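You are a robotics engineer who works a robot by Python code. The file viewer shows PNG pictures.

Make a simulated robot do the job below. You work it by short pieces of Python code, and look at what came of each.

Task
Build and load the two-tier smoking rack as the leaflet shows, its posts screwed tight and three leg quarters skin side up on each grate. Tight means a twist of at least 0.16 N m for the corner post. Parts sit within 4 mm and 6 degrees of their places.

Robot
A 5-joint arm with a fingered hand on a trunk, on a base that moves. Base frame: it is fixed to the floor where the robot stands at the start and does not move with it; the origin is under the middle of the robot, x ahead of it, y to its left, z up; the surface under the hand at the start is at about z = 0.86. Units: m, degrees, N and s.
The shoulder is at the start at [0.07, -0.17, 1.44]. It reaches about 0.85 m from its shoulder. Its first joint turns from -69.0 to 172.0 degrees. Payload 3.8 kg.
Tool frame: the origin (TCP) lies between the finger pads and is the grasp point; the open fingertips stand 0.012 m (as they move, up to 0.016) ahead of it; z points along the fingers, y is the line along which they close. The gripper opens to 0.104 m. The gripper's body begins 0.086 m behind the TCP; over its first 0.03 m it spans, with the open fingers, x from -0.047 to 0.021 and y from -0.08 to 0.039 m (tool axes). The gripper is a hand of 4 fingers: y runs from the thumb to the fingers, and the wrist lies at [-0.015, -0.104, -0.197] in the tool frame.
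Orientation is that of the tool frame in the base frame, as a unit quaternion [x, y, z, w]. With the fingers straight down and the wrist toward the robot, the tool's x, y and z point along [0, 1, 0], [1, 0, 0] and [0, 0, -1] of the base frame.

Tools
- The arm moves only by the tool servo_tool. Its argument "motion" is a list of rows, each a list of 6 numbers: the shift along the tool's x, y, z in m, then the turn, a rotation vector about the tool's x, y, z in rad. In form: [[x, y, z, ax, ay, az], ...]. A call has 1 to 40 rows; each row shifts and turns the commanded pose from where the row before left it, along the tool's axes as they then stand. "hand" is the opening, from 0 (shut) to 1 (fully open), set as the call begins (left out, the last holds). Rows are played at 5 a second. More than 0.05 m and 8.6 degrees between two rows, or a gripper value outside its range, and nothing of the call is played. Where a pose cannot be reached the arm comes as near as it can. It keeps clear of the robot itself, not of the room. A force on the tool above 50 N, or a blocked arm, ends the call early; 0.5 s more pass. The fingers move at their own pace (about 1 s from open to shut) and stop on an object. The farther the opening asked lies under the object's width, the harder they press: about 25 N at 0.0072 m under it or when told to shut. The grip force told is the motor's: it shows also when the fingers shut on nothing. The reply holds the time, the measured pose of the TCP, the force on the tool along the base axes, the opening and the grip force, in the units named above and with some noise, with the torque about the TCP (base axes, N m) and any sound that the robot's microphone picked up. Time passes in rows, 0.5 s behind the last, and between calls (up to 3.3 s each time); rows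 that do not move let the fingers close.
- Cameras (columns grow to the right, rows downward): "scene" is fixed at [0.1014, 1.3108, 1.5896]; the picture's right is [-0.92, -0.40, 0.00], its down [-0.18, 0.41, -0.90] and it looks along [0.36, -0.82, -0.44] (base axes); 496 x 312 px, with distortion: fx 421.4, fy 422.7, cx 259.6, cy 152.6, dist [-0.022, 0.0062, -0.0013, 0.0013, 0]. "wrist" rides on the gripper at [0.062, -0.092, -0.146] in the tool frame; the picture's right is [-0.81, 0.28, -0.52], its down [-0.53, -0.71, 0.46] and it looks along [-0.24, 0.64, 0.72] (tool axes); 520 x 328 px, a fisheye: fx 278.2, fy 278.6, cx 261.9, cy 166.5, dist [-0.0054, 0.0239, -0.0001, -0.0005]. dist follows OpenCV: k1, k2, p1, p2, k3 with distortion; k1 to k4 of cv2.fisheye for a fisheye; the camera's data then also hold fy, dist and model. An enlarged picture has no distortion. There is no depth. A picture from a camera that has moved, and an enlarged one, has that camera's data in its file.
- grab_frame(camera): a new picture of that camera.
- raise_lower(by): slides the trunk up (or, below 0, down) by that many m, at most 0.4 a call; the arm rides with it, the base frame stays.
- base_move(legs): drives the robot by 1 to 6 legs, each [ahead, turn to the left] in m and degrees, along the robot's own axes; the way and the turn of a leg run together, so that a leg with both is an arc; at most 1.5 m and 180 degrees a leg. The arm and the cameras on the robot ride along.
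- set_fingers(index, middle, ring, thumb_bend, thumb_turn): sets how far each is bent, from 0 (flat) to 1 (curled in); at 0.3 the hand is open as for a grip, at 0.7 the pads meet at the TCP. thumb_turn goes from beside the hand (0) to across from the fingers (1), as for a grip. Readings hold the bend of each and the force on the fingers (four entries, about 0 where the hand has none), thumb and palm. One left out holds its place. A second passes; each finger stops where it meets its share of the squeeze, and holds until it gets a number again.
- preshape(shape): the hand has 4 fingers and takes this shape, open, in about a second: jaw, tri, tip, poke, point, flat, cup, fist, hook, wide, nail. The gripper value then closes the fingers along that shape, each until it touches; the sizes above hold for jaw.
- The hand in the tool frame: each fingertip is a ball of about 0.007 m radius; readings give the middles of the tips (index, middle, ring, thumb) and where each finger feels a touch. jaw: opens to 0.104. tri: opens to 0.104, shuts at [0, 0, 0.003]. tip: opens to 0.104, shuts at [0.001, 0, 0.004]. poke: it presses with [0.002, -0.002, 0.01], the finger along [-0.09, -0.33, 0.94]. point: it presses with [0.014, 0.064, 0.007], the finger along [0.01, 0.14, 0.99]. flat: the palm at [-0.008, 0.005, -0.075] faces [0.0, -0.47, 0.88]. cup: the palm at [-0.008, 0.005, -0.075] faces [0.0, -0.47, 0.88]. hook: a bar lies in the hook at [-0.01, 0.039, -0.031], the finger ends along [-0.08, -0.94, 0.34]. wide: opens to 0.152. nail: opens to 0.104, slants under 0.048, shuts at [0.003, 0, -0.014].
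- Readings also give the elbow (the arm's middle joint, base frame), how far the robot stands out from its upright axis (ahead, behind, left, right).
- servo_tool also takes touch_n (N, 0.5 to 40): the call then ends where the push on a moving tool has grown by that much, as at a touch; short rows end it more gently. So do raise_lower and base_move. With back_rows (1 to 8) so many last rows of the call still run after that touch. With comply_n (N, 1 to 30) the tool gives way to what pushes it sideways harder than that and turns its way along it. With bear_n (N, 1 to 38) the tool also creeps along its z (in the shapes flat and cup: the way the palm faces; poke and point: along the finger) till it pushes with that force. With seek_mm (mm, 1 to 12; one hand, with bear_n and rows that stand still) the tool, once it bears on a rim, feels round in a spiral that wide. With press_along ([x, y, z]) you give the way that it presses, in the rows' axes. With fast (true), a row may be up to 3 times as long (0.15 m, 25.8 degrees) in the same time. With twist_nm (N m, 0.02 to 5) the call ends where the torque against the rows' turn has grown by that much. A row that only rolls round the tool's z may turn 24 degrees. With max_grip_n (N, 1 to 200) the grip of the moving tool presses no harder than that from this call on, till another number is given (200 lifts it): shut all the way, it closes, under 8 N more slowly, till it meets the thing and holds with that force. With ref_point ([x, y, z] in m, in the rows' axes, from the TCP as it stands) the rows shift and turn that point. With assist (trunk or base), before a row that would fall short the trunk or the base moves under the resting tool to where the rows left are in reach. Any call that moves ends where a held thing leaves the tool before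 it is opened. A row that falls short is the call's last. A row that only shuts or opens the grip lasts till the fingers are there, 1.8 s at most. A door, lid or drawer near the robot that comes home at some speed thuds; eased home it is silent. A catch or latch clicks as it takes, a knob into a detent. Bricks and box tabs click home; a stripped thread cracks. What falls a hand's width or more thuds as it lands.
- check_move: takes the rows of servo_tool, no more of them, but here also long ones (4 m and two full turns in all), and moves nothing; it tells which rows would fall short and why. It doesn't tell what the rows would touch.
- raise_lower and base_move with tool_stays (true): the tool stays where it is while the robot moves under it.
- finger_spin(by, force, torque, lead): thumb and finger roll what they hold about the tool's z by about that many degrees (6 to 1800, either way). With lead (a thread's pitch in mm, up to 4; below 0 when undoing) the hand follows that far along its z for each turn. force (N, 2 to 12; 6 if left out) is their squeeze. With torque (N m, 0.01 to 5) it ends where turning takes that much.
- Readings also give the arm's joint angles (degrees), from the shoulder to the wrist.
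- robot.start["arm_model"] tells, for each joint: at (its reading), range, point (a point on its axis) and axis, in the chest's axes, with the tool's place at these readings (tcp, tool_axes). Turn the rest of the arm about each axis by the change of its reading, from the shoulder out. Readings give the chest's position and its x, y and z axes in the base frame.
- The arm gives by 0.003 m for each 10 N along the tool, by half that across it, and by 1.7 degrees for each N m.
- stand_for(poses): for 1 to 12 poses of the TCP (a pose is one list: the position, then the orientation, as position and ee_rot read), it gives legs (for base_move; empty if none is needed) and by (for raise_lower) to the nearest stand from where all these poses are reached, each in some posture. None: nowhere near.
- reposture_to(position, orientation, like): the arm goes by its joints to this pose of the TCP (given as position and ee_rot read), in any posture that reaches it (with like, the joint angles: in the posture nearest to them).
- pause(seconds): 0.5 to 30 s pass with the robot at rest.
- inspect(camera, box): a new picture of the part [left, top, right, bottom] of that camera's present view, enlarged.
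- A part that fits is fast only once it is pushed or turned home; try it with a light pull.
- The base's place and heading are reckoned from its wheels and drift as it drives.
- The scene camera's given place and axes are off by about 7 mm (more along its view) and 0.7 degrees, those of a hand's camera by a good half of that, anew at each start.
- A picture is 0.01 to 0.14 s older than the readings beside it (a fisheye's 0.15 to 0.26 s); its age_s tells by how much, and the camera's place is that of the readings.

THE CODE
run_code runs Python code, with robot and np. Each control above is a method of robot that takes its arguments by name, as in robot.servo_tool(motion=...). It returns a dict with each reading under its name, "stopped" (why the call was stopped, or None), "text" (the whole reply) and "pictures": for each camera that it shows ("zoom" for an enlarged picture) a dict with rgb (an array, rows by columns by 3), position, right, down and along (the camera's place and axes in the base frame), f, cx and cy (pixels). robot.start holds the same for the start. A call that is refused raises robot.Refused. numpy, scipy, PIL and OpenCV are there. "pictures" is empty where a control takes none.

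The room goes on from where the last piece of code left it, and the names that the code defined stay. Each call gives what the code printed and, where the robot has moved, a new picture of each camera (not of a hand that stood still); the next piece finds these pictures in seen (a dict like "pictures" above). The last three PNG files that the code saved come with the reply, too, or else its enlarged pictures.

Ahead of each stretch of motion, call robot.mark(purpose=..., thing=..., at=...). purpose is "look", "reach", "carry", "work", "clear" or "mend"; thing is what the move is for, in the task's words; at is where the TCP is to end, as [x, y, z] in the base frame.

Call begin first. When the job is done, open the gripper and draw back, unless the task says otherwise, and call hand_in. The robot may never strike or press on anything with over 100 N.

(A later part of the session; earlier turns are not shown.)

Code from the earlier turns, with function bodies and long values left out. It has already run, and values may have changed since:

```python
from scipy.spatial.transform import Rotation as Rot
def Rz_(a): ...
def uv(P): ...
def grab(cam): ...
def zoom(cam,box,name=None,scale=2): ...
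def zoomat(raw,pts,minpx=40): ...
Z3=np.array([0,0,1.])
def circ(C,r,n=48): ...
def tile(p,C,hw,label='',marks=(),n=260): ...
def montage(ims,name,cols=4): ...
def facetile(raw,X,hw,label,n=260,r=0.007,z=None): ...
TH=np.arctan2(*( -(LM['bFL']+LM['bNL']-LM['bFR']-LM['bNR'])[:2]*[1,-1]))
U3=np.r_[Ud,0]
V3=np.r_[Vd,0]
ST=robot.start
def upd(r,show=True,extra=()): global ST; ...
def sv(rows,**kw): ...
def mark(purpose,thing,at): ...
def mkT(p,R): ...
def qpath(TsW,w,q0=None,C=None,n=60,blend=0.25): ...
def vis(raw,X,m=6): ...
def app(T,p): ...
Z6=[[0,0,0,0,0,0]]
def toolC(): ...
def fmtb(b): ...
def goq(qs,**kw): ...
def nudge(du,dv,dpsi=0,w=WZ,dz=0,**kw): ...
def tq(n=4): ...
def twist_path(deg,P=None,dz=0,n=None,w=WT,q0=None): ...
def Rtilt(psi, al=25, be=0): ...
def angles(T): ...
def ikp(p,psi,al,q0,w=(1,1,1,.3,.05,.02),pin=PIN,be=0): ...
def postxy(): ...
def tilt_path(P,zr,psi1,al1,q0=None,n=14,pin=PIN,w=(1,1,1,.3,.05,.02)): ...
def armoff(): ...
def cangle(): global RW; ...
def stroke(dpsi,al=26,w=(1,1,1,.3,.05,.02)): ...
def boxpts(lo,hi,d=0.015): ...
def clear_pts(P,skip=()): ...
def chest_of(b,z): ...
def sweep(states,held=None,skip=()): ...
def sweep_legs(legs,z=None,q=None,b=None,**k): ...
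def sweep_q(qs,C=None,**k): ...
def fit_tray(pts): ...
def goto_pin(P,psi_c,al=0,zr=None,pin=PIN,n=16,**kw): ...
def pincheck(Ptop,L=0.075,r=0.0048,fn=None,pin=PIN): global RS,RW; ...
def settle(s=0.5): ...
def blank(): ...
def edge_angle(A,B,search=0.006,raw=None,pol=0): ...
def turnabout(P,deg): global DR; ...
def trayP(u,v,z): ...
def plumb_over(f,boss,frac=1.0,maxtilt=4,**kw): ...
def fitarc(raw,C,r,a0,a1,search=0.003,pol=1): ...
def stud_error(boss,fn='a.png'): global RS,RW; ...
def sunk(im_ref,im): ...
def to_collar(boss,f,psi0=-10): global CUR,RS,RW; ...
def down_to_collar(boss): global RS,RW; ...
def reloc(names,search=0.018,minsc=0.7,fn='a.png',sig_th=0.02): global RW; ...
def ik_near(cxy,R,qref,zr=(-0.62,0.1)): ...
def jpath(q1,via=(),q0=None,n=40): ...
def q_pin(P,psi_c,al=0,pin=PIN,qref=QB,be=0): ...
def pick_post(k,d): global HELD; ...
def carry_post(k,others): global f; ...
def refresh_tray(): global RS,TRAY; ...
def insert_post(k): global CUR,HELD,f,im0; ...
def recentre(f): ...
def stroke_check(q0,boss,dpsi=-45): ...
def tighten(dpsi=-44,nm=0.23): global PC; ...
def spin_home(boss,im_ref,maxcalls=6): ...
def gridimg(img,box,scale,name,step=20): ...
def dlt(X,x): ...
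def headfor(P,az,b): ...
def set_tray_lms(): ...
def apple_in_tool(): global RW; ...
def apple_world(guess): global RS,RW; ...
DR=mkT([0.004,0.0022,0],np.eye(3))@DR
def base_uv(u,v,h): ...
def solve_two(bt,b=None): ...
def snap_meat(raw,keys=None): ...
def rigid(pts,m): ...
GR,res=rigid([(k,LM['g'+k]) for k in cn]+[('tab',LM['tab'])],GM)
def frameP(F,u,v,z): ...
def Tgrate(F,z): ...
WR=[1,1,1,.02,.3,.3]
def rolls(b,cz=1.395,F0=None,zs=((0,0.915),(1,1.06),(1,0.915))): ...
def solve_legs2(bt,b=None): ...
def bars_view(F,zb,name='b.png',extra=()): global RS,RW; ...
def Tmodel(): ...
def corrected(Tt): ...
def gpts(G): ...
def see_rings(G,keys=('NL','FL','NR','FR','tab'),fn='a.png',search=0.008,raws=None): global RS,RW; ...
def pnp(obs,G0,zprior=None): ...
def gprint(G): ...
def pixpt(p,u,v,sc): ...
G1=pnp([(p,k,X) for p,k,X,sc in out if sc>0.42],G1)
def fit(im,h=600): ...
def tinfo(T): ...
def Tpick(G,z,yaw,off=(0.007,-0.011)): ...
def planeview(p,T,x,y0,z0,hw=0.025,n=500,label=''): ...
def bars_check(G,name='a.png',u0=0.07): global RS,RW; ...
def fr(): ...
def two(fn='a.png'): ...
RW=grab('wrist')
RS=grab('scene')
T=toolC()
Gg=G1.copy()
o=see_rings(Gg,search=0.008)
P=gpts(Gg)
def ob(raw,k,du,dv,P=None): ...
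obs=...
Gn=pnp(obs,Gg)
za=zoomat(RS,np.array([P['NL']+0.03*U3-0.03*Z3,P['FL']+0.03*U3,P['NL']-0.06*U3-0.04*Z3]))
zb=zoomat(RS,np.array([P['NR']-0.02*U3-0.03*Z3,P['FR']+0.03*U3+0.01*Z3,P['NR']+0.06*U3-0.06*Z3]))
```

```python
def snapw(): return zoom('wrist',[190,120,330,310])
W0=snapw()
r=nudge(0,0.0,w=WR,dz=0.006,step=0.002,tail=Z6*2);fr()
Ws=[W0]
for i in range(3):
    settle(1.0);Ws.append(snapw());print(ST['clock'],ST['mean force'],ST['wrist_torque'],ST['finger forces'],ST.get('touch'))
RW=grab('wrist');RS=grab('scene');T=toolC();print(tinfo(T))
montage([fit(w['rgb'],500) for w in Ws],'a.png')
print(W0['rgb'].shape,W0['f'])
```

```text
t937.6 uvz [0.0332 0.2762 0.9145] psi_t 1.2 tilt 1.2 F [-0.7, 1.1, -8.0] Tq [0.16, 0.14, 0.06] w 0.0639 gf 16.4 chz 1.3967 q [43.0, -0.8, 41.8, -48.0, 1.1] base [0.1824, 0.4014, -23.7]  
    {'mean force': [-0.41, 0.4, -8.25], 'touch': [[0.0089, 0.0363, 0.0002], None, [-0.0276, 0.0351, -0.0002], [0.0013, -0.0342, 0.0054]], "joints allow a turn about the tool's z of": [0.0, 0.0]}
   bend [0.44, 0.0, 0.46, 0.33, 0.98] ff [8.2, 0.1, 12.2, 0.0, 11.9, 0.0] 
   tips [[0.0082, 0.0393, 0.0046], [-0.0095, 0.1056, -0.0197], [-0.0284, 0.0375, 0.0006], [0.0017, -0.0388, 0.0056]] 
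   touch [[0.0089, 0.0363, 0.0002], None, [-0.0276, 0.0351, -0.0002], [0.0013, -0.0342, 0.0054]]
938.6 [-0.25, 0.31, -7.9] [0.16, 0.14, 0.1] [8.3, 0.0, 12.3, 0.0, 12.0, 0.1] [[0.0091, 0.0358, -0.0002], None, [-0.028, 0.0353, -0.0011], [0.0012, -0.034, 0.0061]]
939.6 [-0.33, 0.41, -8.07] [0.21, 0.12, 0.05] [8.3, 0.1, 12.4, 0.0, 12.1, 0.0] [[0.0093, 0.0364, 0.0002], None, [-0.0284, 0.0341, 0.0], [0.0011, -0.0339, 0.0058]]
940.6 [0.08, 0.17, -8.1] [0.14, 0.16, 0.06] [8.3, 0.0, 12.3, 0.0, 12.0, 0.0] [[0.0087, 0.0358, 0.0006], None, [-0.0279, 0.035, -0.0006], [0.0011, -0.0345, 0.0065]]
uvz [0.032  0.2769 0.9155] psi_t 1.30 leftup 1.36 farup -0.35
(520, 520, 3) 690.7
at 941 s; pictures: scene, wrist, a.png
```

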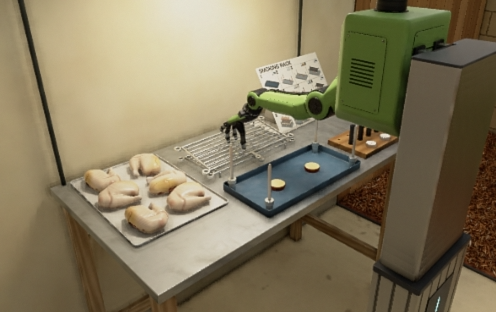

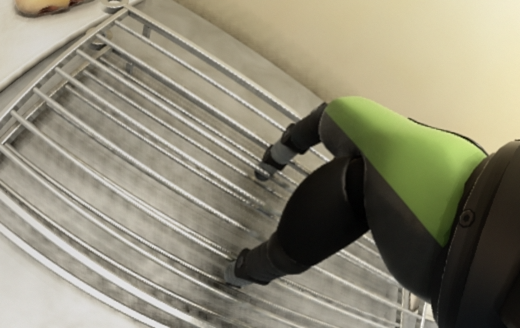

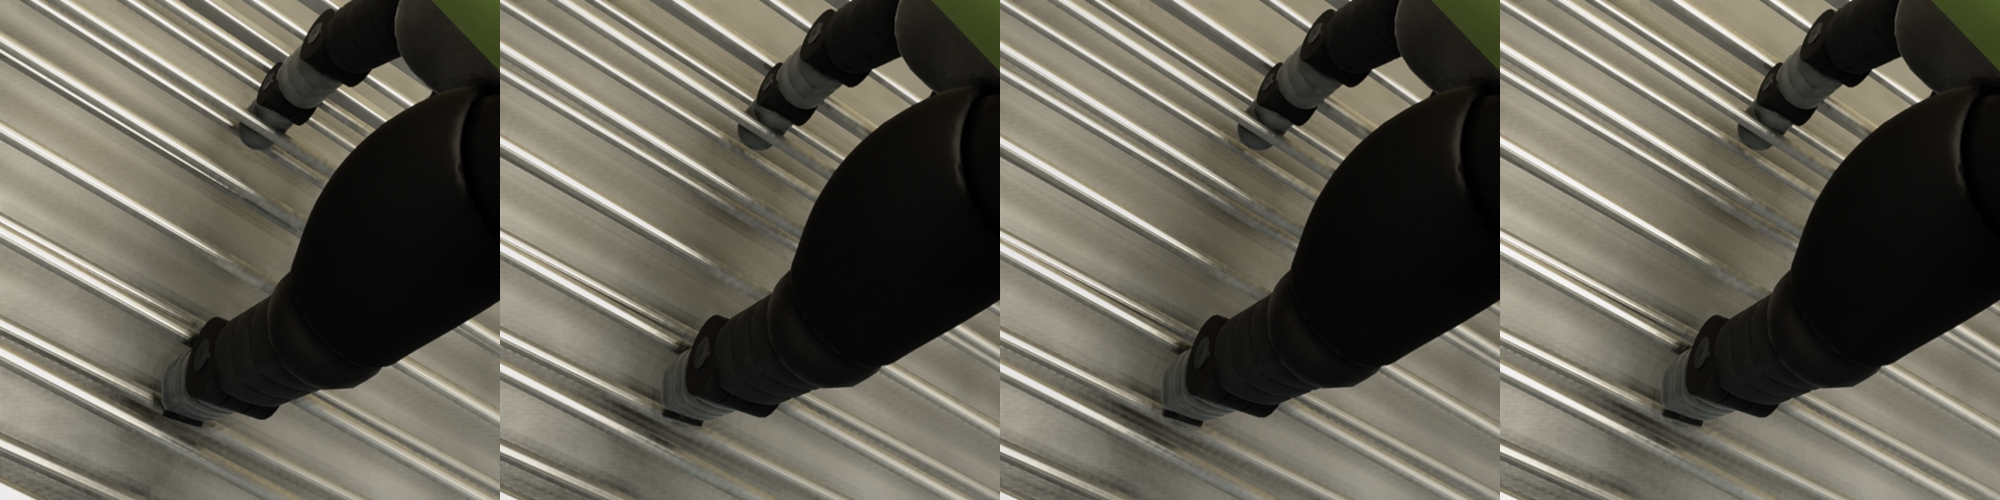

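```python
mark('mend','grate',toolC()[:3,3]-0.012*Z3)
r=nudge(0,0.0,w=WR,dz=-0.0115,step=0.002,tail=Z6*2,touch_n=11);fr()
settle();RW=grab('wrist');RS=grab('scene');T=toolC();print(tinfo(T),ST['mean force'])
two()
```

```text
t942.8 uvz [0.0331 0.2762 0.9053] psi_t 1.2 tilt 1.4 F [0.1, -1.2, -6.4] Tq [0.32, 0.33, 0.09] w 0.064 gf 15.8 chz 1.3967 q [44.4, -0.8, 37.1, -45.2, 1.2] base [0.1825, 0.4014, -23.7]  
    {'mean force': [0.87, -0.45, -5.46], 'touch': [[0.0097, 0.0358, -0.0003], None, [-0.0283, 0.0347, -0.0012], [0.0006, -0.0332, 0.0024]], "joints allow a turn about the tool's z of": [0.0, 0.0]}
   bend [0.44, 0.0, 0.46, 0.33, 0.98] ff [8.7, 0.0, 8.4, 0.1, 13.2, 0.0] 
   tips [[0.0082, 0.0393, 0.0046], [-0.0095, 0.1056, -0.0197], [-0.0291, 0.0387, 0.0011], [0.0017, -0.0388, 0.0056]] 
   touch [[0.0097, 0.0358, -0.0003], None, [-0.0283, 0.0347, -0.0012], [0.0006, -0.0332, 0.0024]]
uvz [0.0338 0.2762 0.9046] psi_t 1.29 leftup 1.47 farup -0.75 [0.73, -1.01, -5.67]
at 943 s; pictures: scene, wrist, a.png
```

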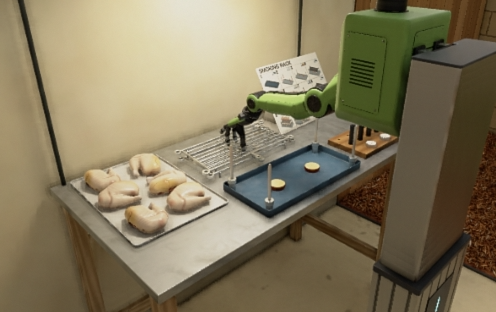

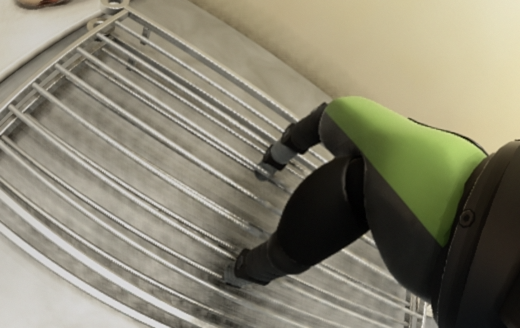

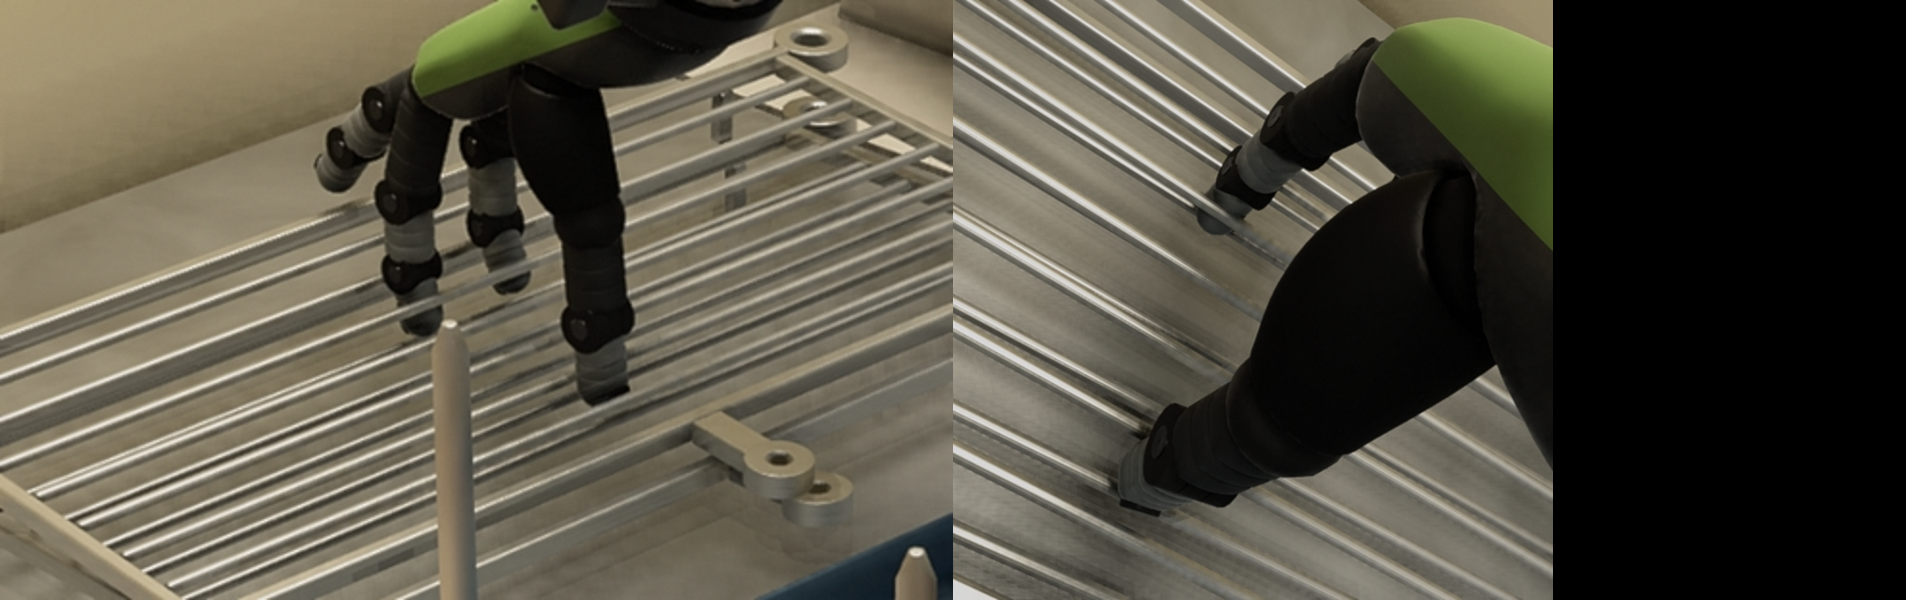

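```python
Gg=Gn.copy();Gg[:3,:3]=Rot.from_rotvec(-np.radians(3)*U3).as_matrix()@Gn[:3,:3];Gg[:3,3]+=-0.002*Z3;gprint(Gg)
def ring_tiles(G,hw=0.022,fn='a.png',extra=(),keys=('NL','FL','NR','FR','tab')):
    global RS,RW,P
    RS=grab('scene');RW=grab('wrist');P=gpts(G);ims=[]
    for raw in (RS,RW):
        for k in keys:
            if not vis(raw,P[k],8): continue
            if raw is RW and k in('FR',): continue
            z=zoomat(raw,circ(P[k],hw*1.3),minpx=30);ims.append(tile(z,P[k],hw,'%s %s'%(raw['cam'][0],k),[(P[k],0.011 if k=='tab' else 0.0132)],n=220))
    montage(ims+list(extra),fn,7)
ring_tiles(Gg)
za=zoomat(RS,np.array([P['NL']+0.03*U3-0.03*Z3,P['FL']+0.03*U3,P['NL']-0.06*U3-0.04*Z3]))
zb=zoomat(RS,np.array([P['NR']-0.02*U3-0.03*Z3,P['FR']+0.03*U3+0.01*Z3,P['NR']+0.06*U3-0.06*Z3]))
zc=zoom('wrist',[40,0,200,110])
montage([fit(za['rgb'],500),fit(zb['rgb'],500),fit(zc['rgb'],500)],'b.png',cols=2)
```

```text
centre [0.026  0.289  0.9085] yaw -0.57 left up -2.91 far up 4.42
at 943 s; pictures: a.png, b.png
```

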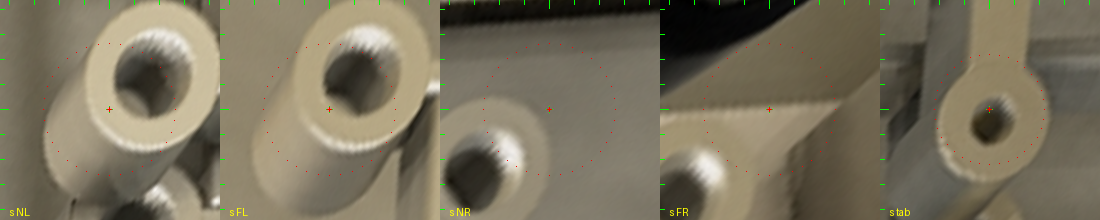

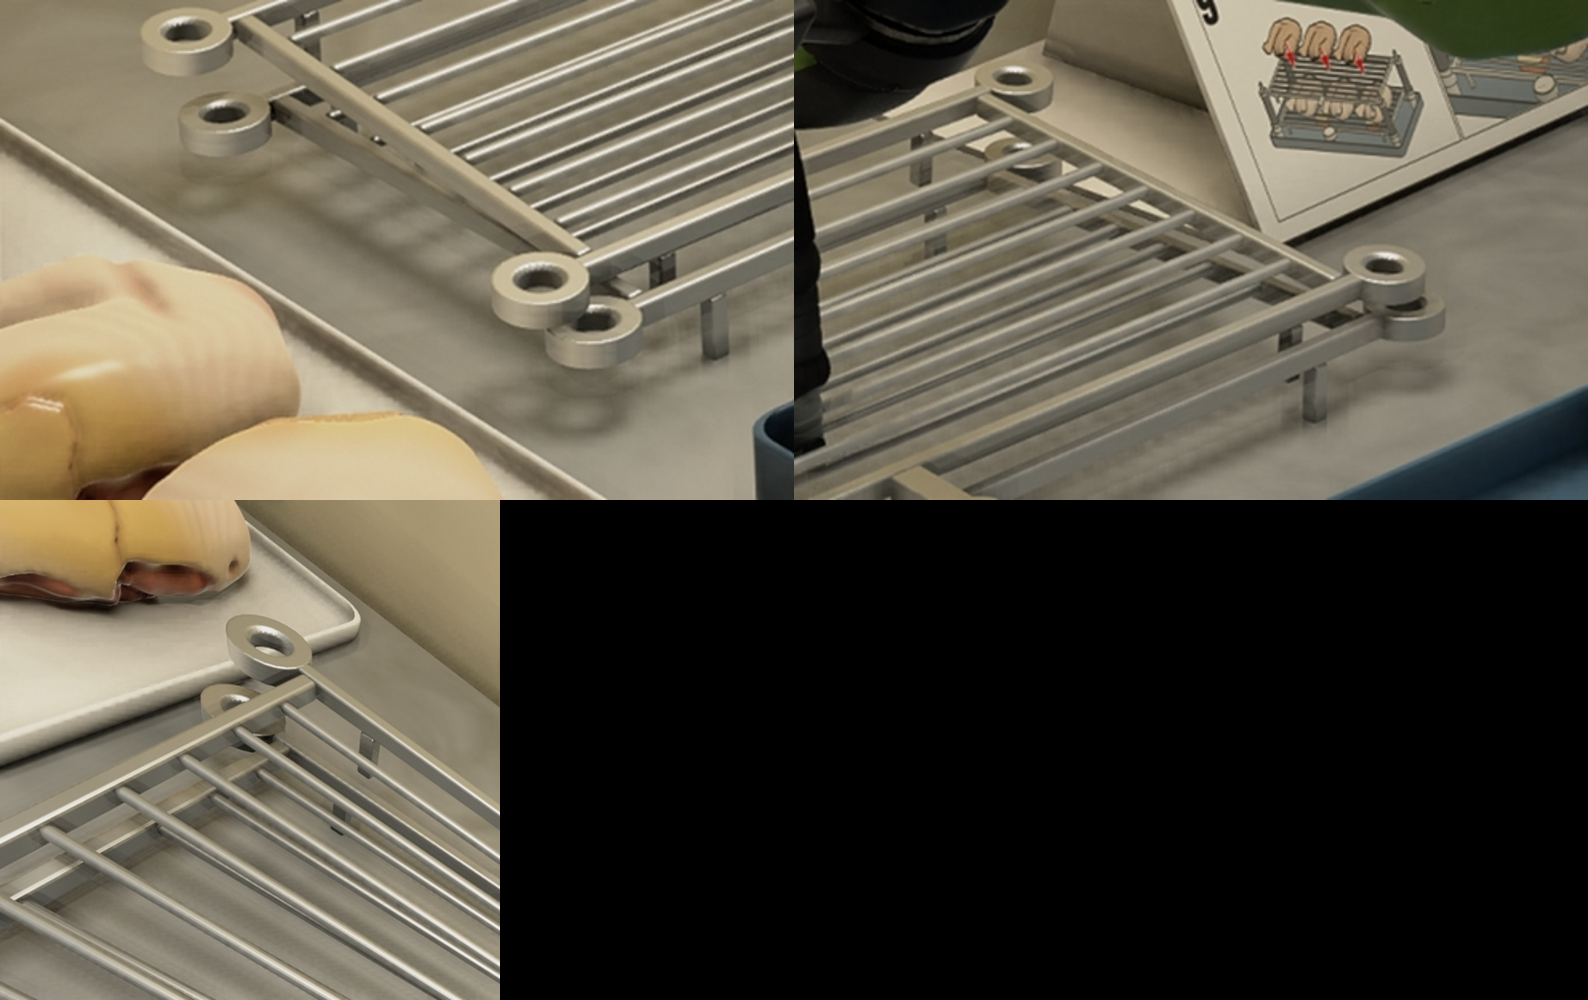

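```python
obs=[ob(RS,'NL',-8.5,6.3),ob(RS,'FL',-6.7,6.7),ob(RS,'NR',13.1,-10.5),ob(RS,'FR',16.3,-14.3),ob(RS,'tab',-0.9,-1.7)]
T=toolC();tb=app(T,[0.009,0.0358-0.002,-0.0003])
G2=pnp(obs,Gg,zprior=([0.022,0.016,-0.0025],tb[2],0.001))
print({k:np.round(np.r_[uv(v[:2]),v[2]],4) for k,v in gpts(G2).items()})
print('touch in grate frame',[np.round(1e3*app(np.linalg.inv(G2),app(T,t)),1) for t in ST['touch'] if t])
GL=mkT(frameP(GR,0,0,0.8895),Rz_(GR[2]+TH))
ring_tiles(GL)
```

```text
centre [0.0223 0.2921 0.905 ] yaw 0.12 left up -0.86 far up 4.30
   rms mm 0.13 sd mm [0.7 1.5 0.8]
{'NL': array([0.2321, 0.2042, 0.8952]), 'FL': array([0.2325, 0.3797, 0.9084]), 'FR': array([-0.1874,  0.3801,  0.9147]), 'NR': array([-0.1878,  0.2046,  0.9015]), 'tab': array([0.0221, 0.1675, 0.8956])}
touch in grate frame [array([19.6, 20.8, -1.2]), array([ 19.2, -15.5,  -2.1]), array([-49.8,  12. ,   2.5])]
at 943 s; pictures: a.png
```

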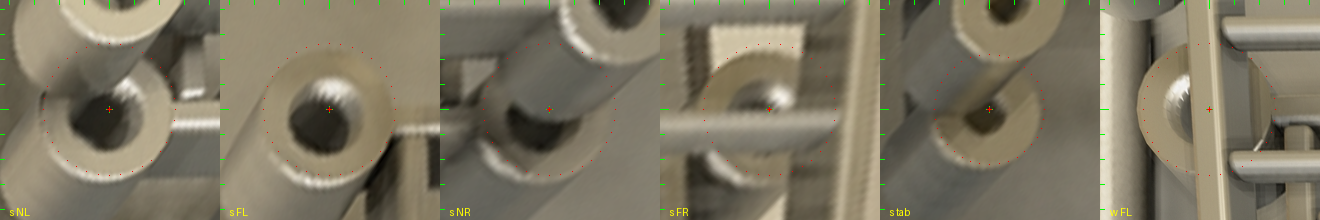

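```python
r=sv(Z6,max_grip_n=200);fr()
r=upd(robot.set_fingers(index=0.9,ring=0.9,thumb_bend=0.9));fr()
settle();RW=grab('wrist');RS=grab('scene');T=toolC();print(tinfo(T),ST['mean force'],ST['wrist_torque']);fr()
two()
```

```text
t943.6 uvz [0.0332 0.2761 0.9052] psi_t 1.2 tilt 1.4 F [0.8, 0.1, -6.0] Tq [0.29, 0.34, 0.07] w 0.064 gf 14.9 chz 1.3967 q [44.4, -0.9, 37.1, -45.2, 1.2] base [0.1824, 0.4014, -23.7]  
    {'mean force': [0.92, -1.0, -5.58], 'touch': [[0.0093, 0.0354, -0.0001], None, [-0.0273, 0.035, -0.001], [0.0008, -0.0342, 0.0019]], "joints allow a turn about the tool's z of": [0.0, 0.0]}
   bend [0.44, 0.0, 0.46, 0.33, 0.98] ff [8.9, 0.0, 8.3, 0.0, 13.1, 0.0] 
   tips [[0.0082, 0.0393, 0.0046], [-0.0095, 0.1056, -0.0197], [-0.0291, 0.0387, 0.0011], [0.0017, -0.0388, 0.0056]] 
   touch [[0.0093, 0.0354, -0.0001], None, [-0.0273, 0.035, -0.001], [0.0008, -0.0342, 0.0019]]
t945.3 uvz [0.0308 0.2764 0.9035] psi_t 1.2 tilt 1.1 F [2.6, 0.3, -7.8] Tq [0.13, 0.1, 0.18] w 0.0633 gf 12.6 chz 1.3967 q [43.6, -0.8, 38.3, -45.0, 1.0] base [0.1824, 0.4014, -23.7]  
    {'mean force': [1.09, -0.24, -7.87], 'touch': [[0.0073, 0.0315, -0.0002], None, [-0.029, 0.032, -0.0014], [0.0007, -0.0383, 0.0002]]}
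   bend [0.48, 0.0, 0.48, 0.51, 0.98] ff [7.1, 0.0, 7.7, 0.0, 10.7, 0.0] 
   tips [[0.0059, 0.035, 0.0045], [-0.0095, 0.1056, -0.0197], [-0.0287, 0.0353, 0.0022], [0.001, -0.0419, 0.003]] 
   touch [[0.0073, 0.0315, -0.0002], None, [-0.029, 0.032, -0.0014], [0.0007, -0.0383, 0.0002]]
uvz [0.0314 0.2769 0.9043] psi_t 1.34 leftup 1.19 farup -0.11 [1.11, -0.03, -8.43] [0.12, 0.06, 0.13]
   bend [0.48, 0.0, 0.49, 0.46, 0.98] ff [6.0, 0.1, 7.5, 0.0, 9.2, 0.1] 
   tips [[0.0059, 0.035, 0.0045], [-0.0095, 0.1056, -0.0197], [-0.0287, 0.0353, 0.0022], [0.0017, -0.0446, 0.0022]] 
   touch [[0.0069, 0.0312, 0.0], None, [-0.0284, 0.0304, -0.0014], [0.0011, -0.0392, 0.0021]]
at 946 s; pictures: scene, wrist, a.png
```

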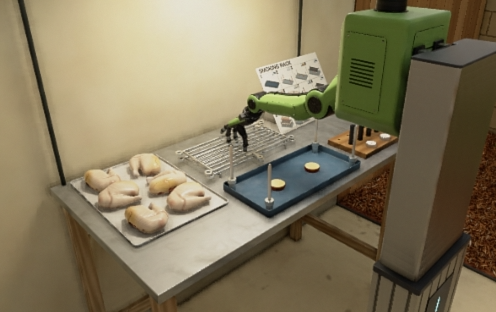

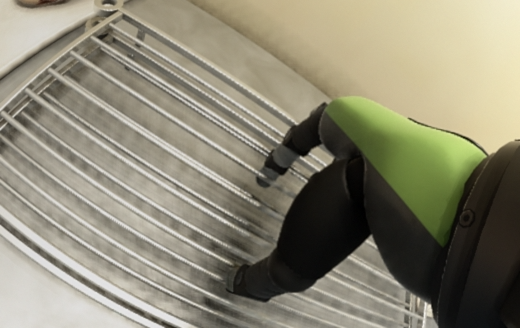

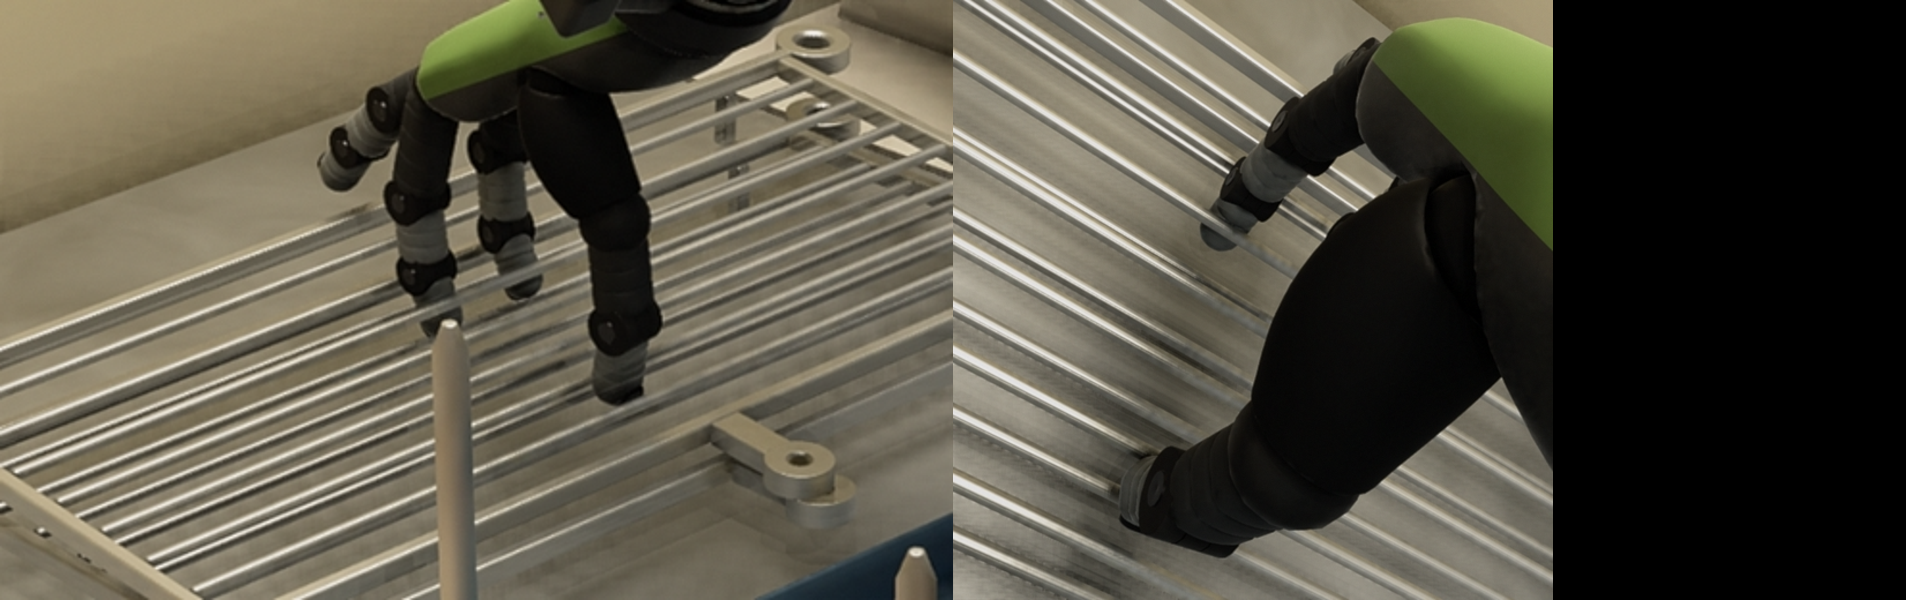

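```python
for i in range(3):
    settle();print(ST['clock'],ST['mean force'],ST['wrist_torque'],ST['bend'],ST['finger forces'],ST['grasp_force'],ST.get('touch'))
fr();RW=grab('wrist');RS=grab('scene');two()
```

```text
946.3 [0.89, 0.34, -8.09] [0.07, 0.05, 0.11] [0.48, 0.0, 0.49, 0.46, 0.98] [5.9, 0.0, 7.5, 0.0, 8.8, 0.0] 10.8 [[0.0072, 0.031, 0.0004], None, [-0.0286, 0.0313, -0.0012], [0.0013, -0.0389, 0.0015]]
946.8 [0.85, 0.05, -8.32] [0.13, 0.09, 0.14] [0.48, 0.0, 0.48, 0.49, 0.98] [6.6, 0.1, 7.6, 0.1, 10.3, 0.0] 12.6 [[0.0072, 0.0317, -0.0002], None, [-0.0288, 0.0318, -0.0013], [0.0009, -0.0382, 0.0009]]
947.4 [1.05, -0.18, -8.54] [0.13, 0.08, 0.13] [0.48, 0.0, 0.49, 0.46, 0.98] [6.1, 0.0, 7.2, 0.1, 9.1, 0.0] 11.0 [[0.0066, 0.0299, -0.0007], None, [-0.0289, 0.0307, -0.0008], [0.0012, -0.0391, 0.0017]]
   bend [0.48, 0.0, 0.49, 0.46, 0.98] ff [6.1, 0.0, 7.2, 0.1, 9.1, 0.0] 
   tips [[0.0059, 0.035, 0.0045], [-0.0095, 0.1056, -0.0197], [-0.0287, 0.0353, 0.0022], [0.0009, -0.0435, 0.0013]] 
   touch [[0.0066, 0.0299, -0.0007], None, [-0.0289, 0.0307, -0.0008], [0.0012, -0.0391, 0.0017]]
at 947 s; pictures: scene, wrist, a.png
```

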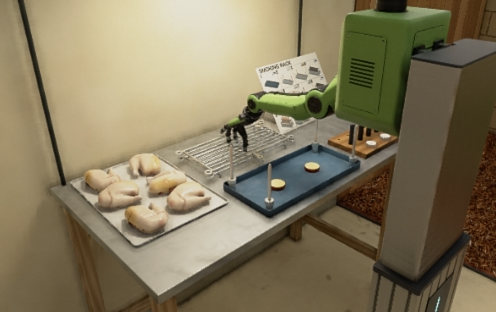

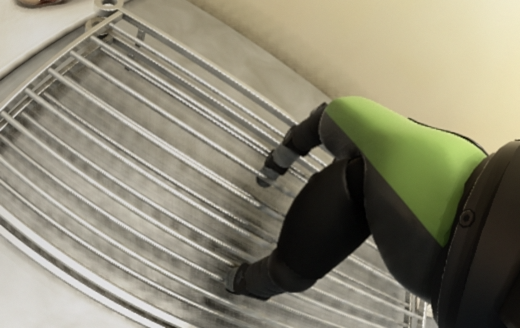

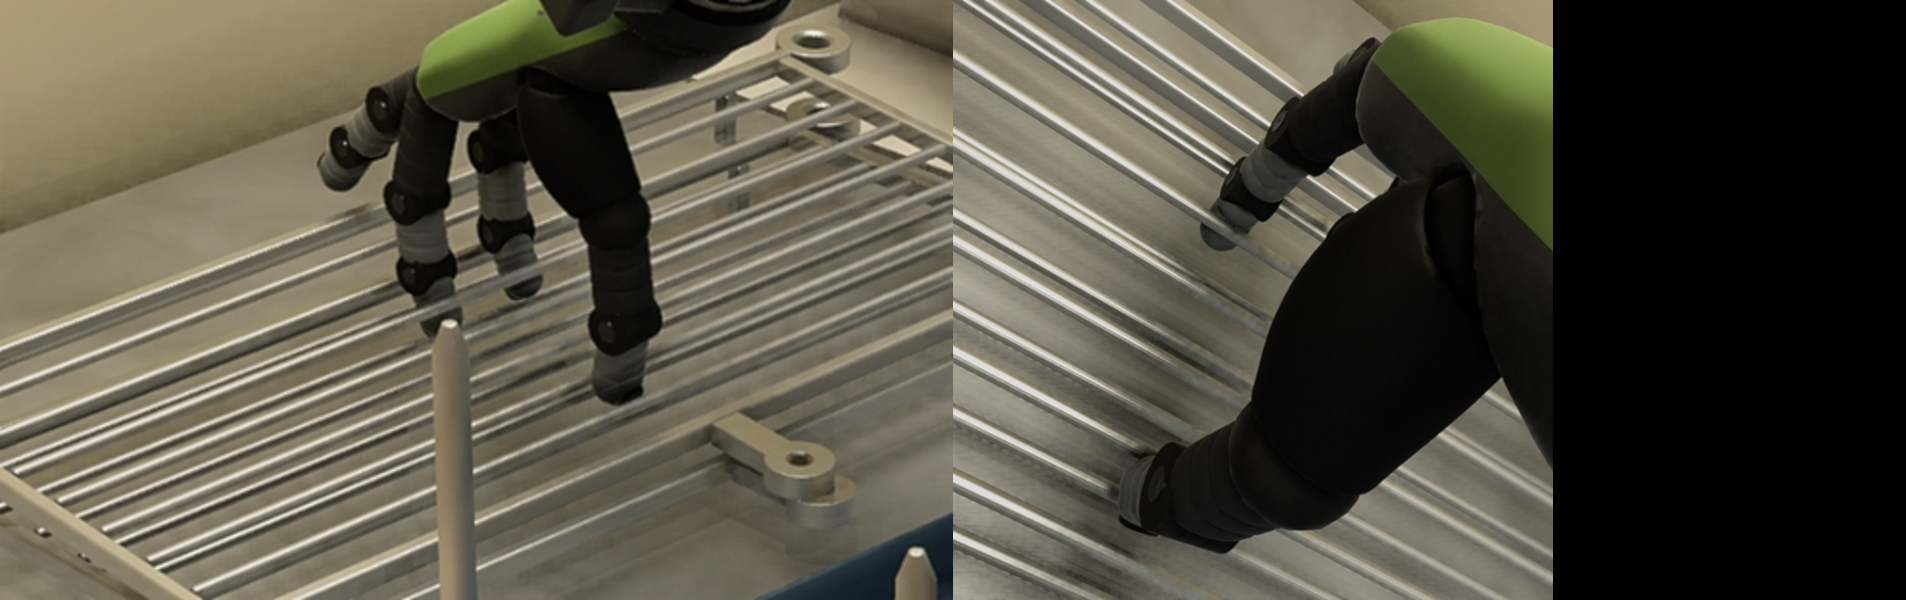

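```python
Gg=G2.copy();Gg[:3,3]+=0.004*U3-0.008*V3+0.002*Z3
ring_tiles(Gg,fn='a.png');PU=dict(P)
ims=[]
for k,(u,v) in dict(NL=(0.175,-0.088),FL=(0.175,0.088),NR=(-0.175,-0.088),FR=(-0.175,0.088)).items():
    im,_=facetile(RS,app(Gg,[v,u,-0.018]),0.035,k,n=400,r=0);ims.append(im)
zc=zoom('wrist',[80,10,190,90]);ims.append(fit(zc['rgb'],400))
montage(ims,'b.png',cols=3)
ring_tiles(GL,fn='c.png')
```

```text
at 947 s; pictures: a.png, b.png, c.png
```

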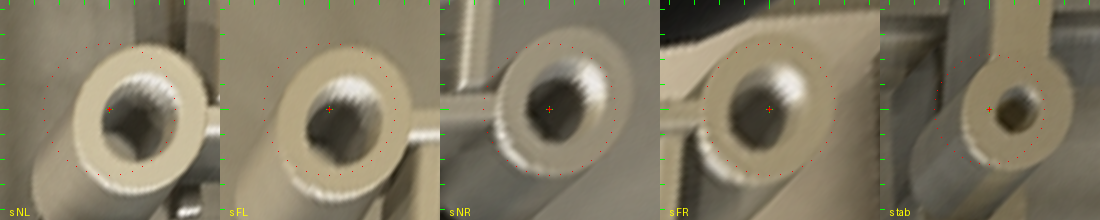

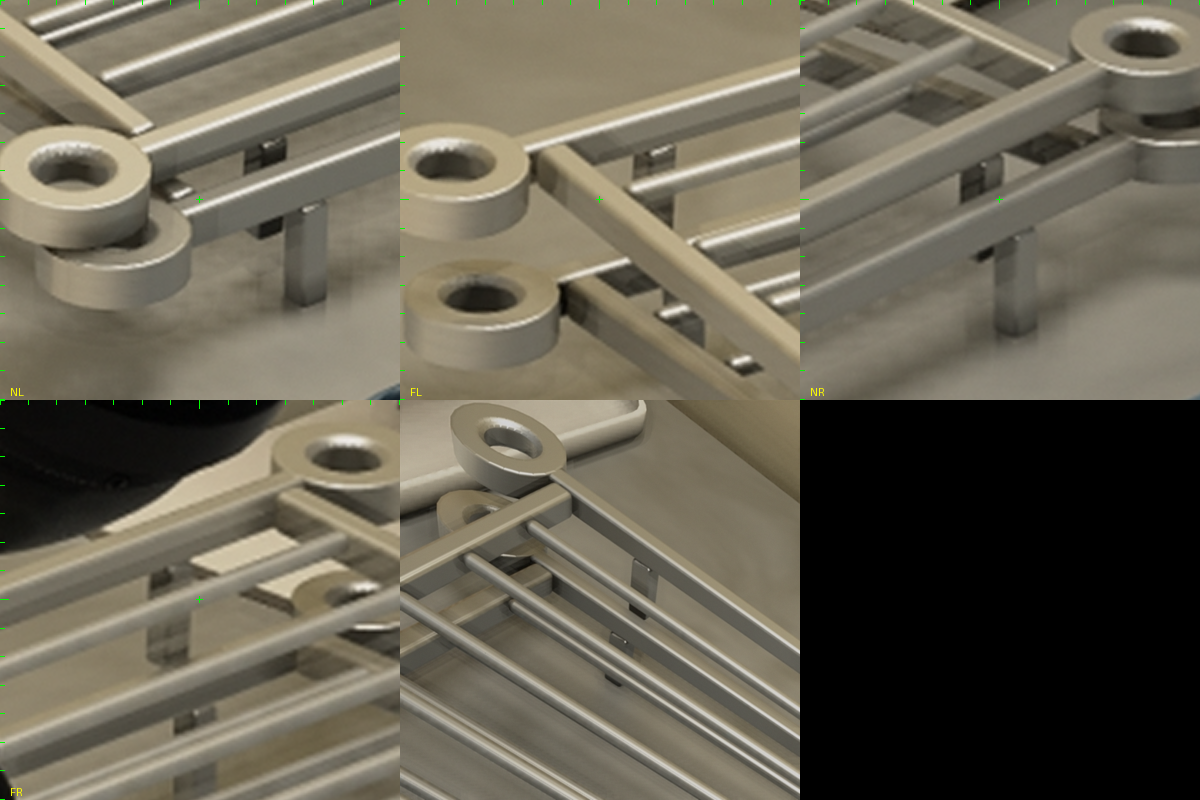

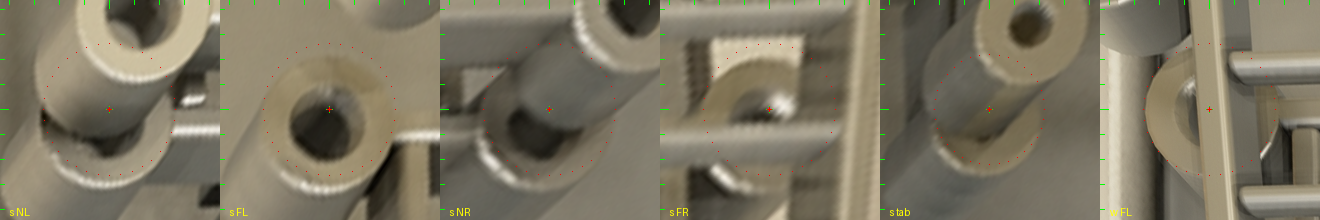

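```python
def pitch_about(pt,deg,d=np.zeros(3),w=WR,**kw):
    """far side up by deg about the tool point pt (axis: tool x), plus a world shift d"""
    M=Tmodel();c=app(M,pt);R=Rot.from_rotvec(-np.radians(deg)*M[:3,0]).as_matrix()
    T=mkT(c+d+R@(M[:3,3]-c),R@M[:3,:3]);return goq(qpath([T],w,n=8),**kw)
mark('mend','grate',toolC()[:3,3]-0.002*Z3)
r=pitch_about([0,0.031,0],5.0,d=0.001*Z3,step=0.002,ang=0.9,tail=Z6*2,touch_n=8);fr()
settle();RW=grab('wrist');RS=grab('scene');T=toolC();print(tinfo(T),ST['mean force'],ST['wrist_torque']);fr()
two()
```

```text
t949.9 uvz [0.0317 0.2774 0.9026] psi_t 0.8 tilt 4.9 F [0.9, 0.5, -7.1] Tq [0.14, 0.13, 0.15] w 0.0634 gf 10.2 chz 1.3966 q [39.7, -0.8, 43.6, -41.6, 1.4] base [0.1824, 0.4014, -23.7]  
    {'mean force': [0.59, -0.22, -6.9], 'touch': [[0.0056, 0.0309, 0.0], None, [-0.029, 0.0306, -0.0007], [0.0011, -0.0392, -0.0004]], "joints allow a turn about the tool's z of": [0.0, 0.0]}
   bend [0.49, 0.0, 0.49, 0.46, 0.98] ff [5.8, 0.0, 5.6, 0.0, 9.8, 0.1] 
   tips [[0.0063, 0.0337, 0.0057], [-0.0095, 0.1056, -0.0197], [-0.0287, 0.0353, 0.0022], [0.0009, -0.0435, 0.0013]] 
   touch [[0.0056, 0.0309, 0.0], None, [-0.029, 0.0306, -0.0007], [0.0011, -0.0392, -0.0004]]
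uvz [0.0302 0.2772 0.9028] psi_t 0.91 leftup 1.52 farup 4.52 [0.34, -0.01, -7.41] [0.16, 0.19, 0.17]
   bend [0.48, 0.0, 0.49, 0.49, 0.98] ff [6.8, 0.0, 6.6, 0.1, 11.1, 0.0] 
   tips [[0.0063, 0.0337, 0.0057], [-0.0095, 0.1056, -0.0197], [-0.0287, 0.0353, 0.0022], [0.0013, -0.0441, 0.0032]] 
   touch [[0.0056, 0.031, -0.0003], None, [-0.0289, 0.0312, -0.0008], [0.0014, -0.039, 0.0004]]
at 950 s; pictures: scene, wrist, a.png
```

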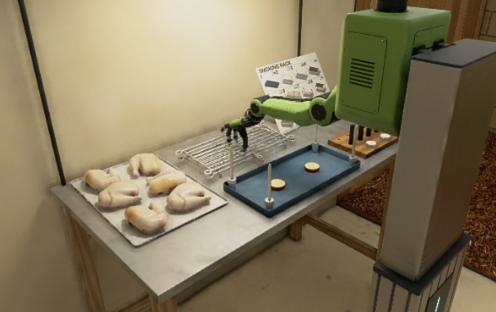

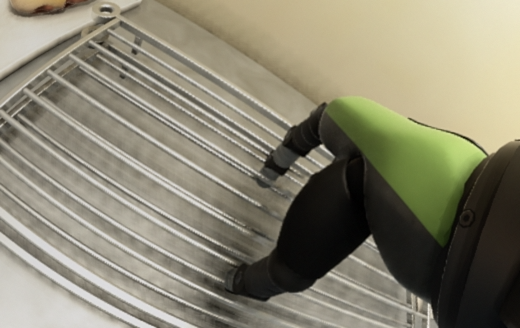

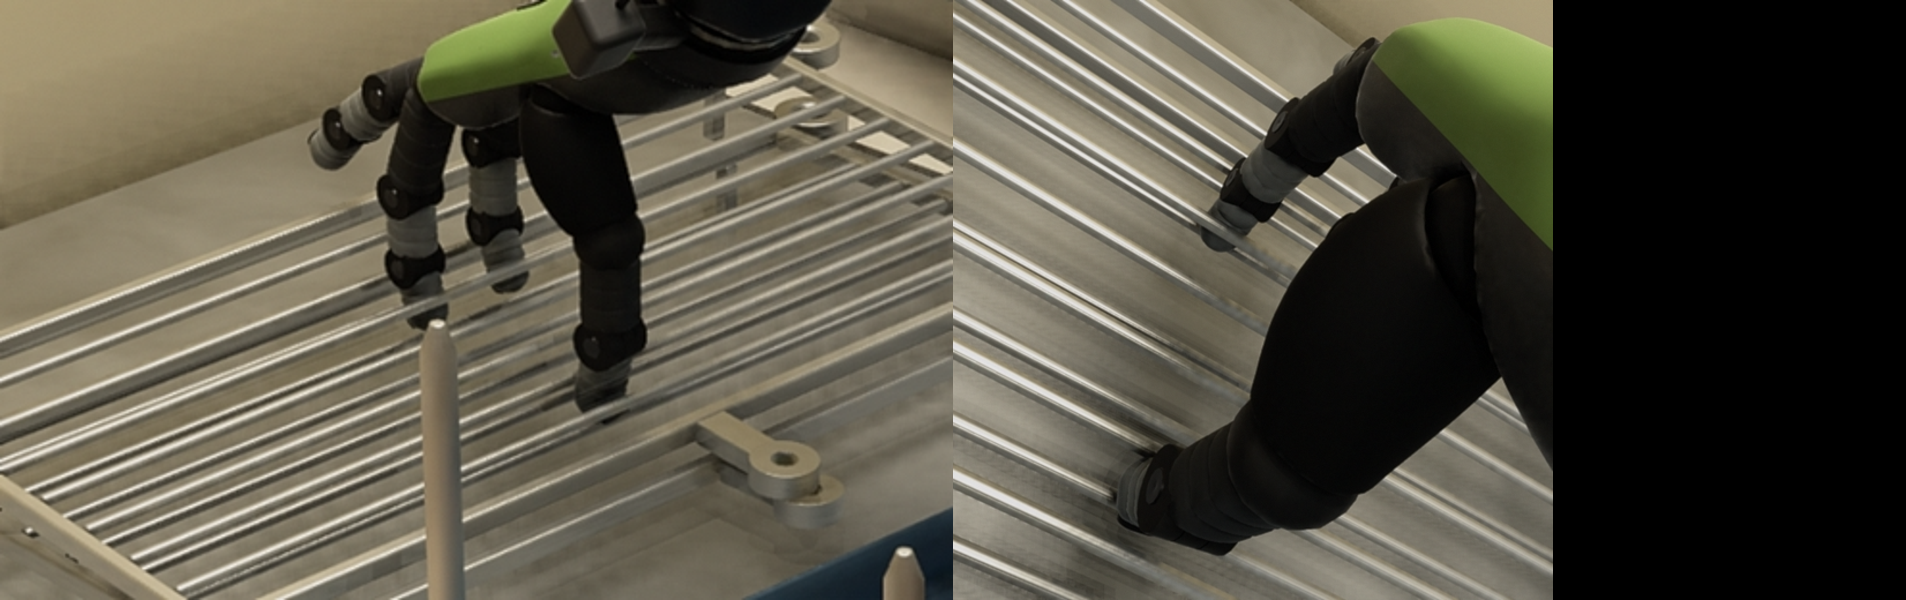

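```python
def load():
    F=np.array(ST['mean force']);Tq=np.array(ST['wrist_torque']);D=DR[:3,:3];F=D@F;Tq=D@Tq
    print('   Fz %.2f Fu %.2f Fv %.2f  load at u %.1f v %.1f mm  Tz %.2f'%(F[2],F@U3,F@V3,1e3*(Tq@V3)/F[2],-1e3*(Tq@U3)/F[2],Tq[2]),ST['finger forces'])
mark('mend','grate',toolC()[:3,3]+0.006*Z3)
W0=snapw()
r=nudge(0,0.0005,w=WR,dz=0.006,step=0.0015,tail=Z6*2);fr();load()
W1=snapw();settle();load();fr();W2=snapw()
RW=grab('wrist');RS=grab('scene');T=toolC();print(tinfo(T))
two();montage([fit(w['rgb'],500) for w in (W0,W1,W2)],'b.png')
```

```text
t952.5 uvz [0.0316 0.2759 0.906 ] psi_t 0.8 tilt 5.0 F [0.1, -0.5, -8.7] Tq [0.07, -0.03, 0.1] w 0.0638 gf 10.1 chz 1.3966 q [39.0, -0.7, 45.7, -42.8, 1.4] base [0.1824, 0.4014, -23.7]  
    {'mean force': [0.55, -0.38, -8.59], 'touch': [[0.0055, 0.0319, -0.0002], None, [-0.0292, 0.0312, -0.0014], [0.0003, -0.0389, 0.0022]], "joints allow a turn about the tool's z of": [0.0, 0.0]}
   bend [0.49, 0.0, 0.49, 0.46, 0.98] ff [5.4, 0.0, 5.1, 0.1, 9.9, 0.1] 
   tips [[0.0063, 0.0337, 0.0057], [-0.0095, 0.1056, -0.0197], [-0.0289, 0.0338, 0.0014], [0.0005, -0.0439, 0.0023]] 
   touch [[0.0055, 0.0319, -0.0002], None, [-0.0292, 0.0312, -0.0014], [0.0003, -0.0389, 0.0022]]
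   Fz -8.59 Fu -0.11 Fv 0.66  load at u -8.9 v 0.3 mm  Tz 0.10 [5.4, 0.0, 5.1, 0.1, 9.9, 0.1]
   Fz -9.03 Fu -0.36 Fv 0.34  load at u -7.7 v 9.7 mm  Tz 0.12 [6.3, 0.0, 6.0, 0.1, 11.3, 0.0]
   bend [0.49, 0.0, 0.49, 0.49, 0.98] ff [6.3, 0.0, 6.0, 0.1, 11.3, 0.0] 
   tips [[0.0063, 0.0337, 0.0057], [-0.0095, 0.1056, -0.0197], [-0.0289, 0.0338, 0.0014], [0.0014, -0.0436, 0.0036]] 
   touch [[0.0055, 0.0315, 0.0], None, [-0.0287, 0.0321, -0.0009], [0.0012, -0.0393, 0.0021]]
uvz [0.0301 0.2782 0.9079] psi_t 0.83 leftup 1.52 farup 4.91
at 953 s; pictures: scene, wrist, a.png, b.png
```

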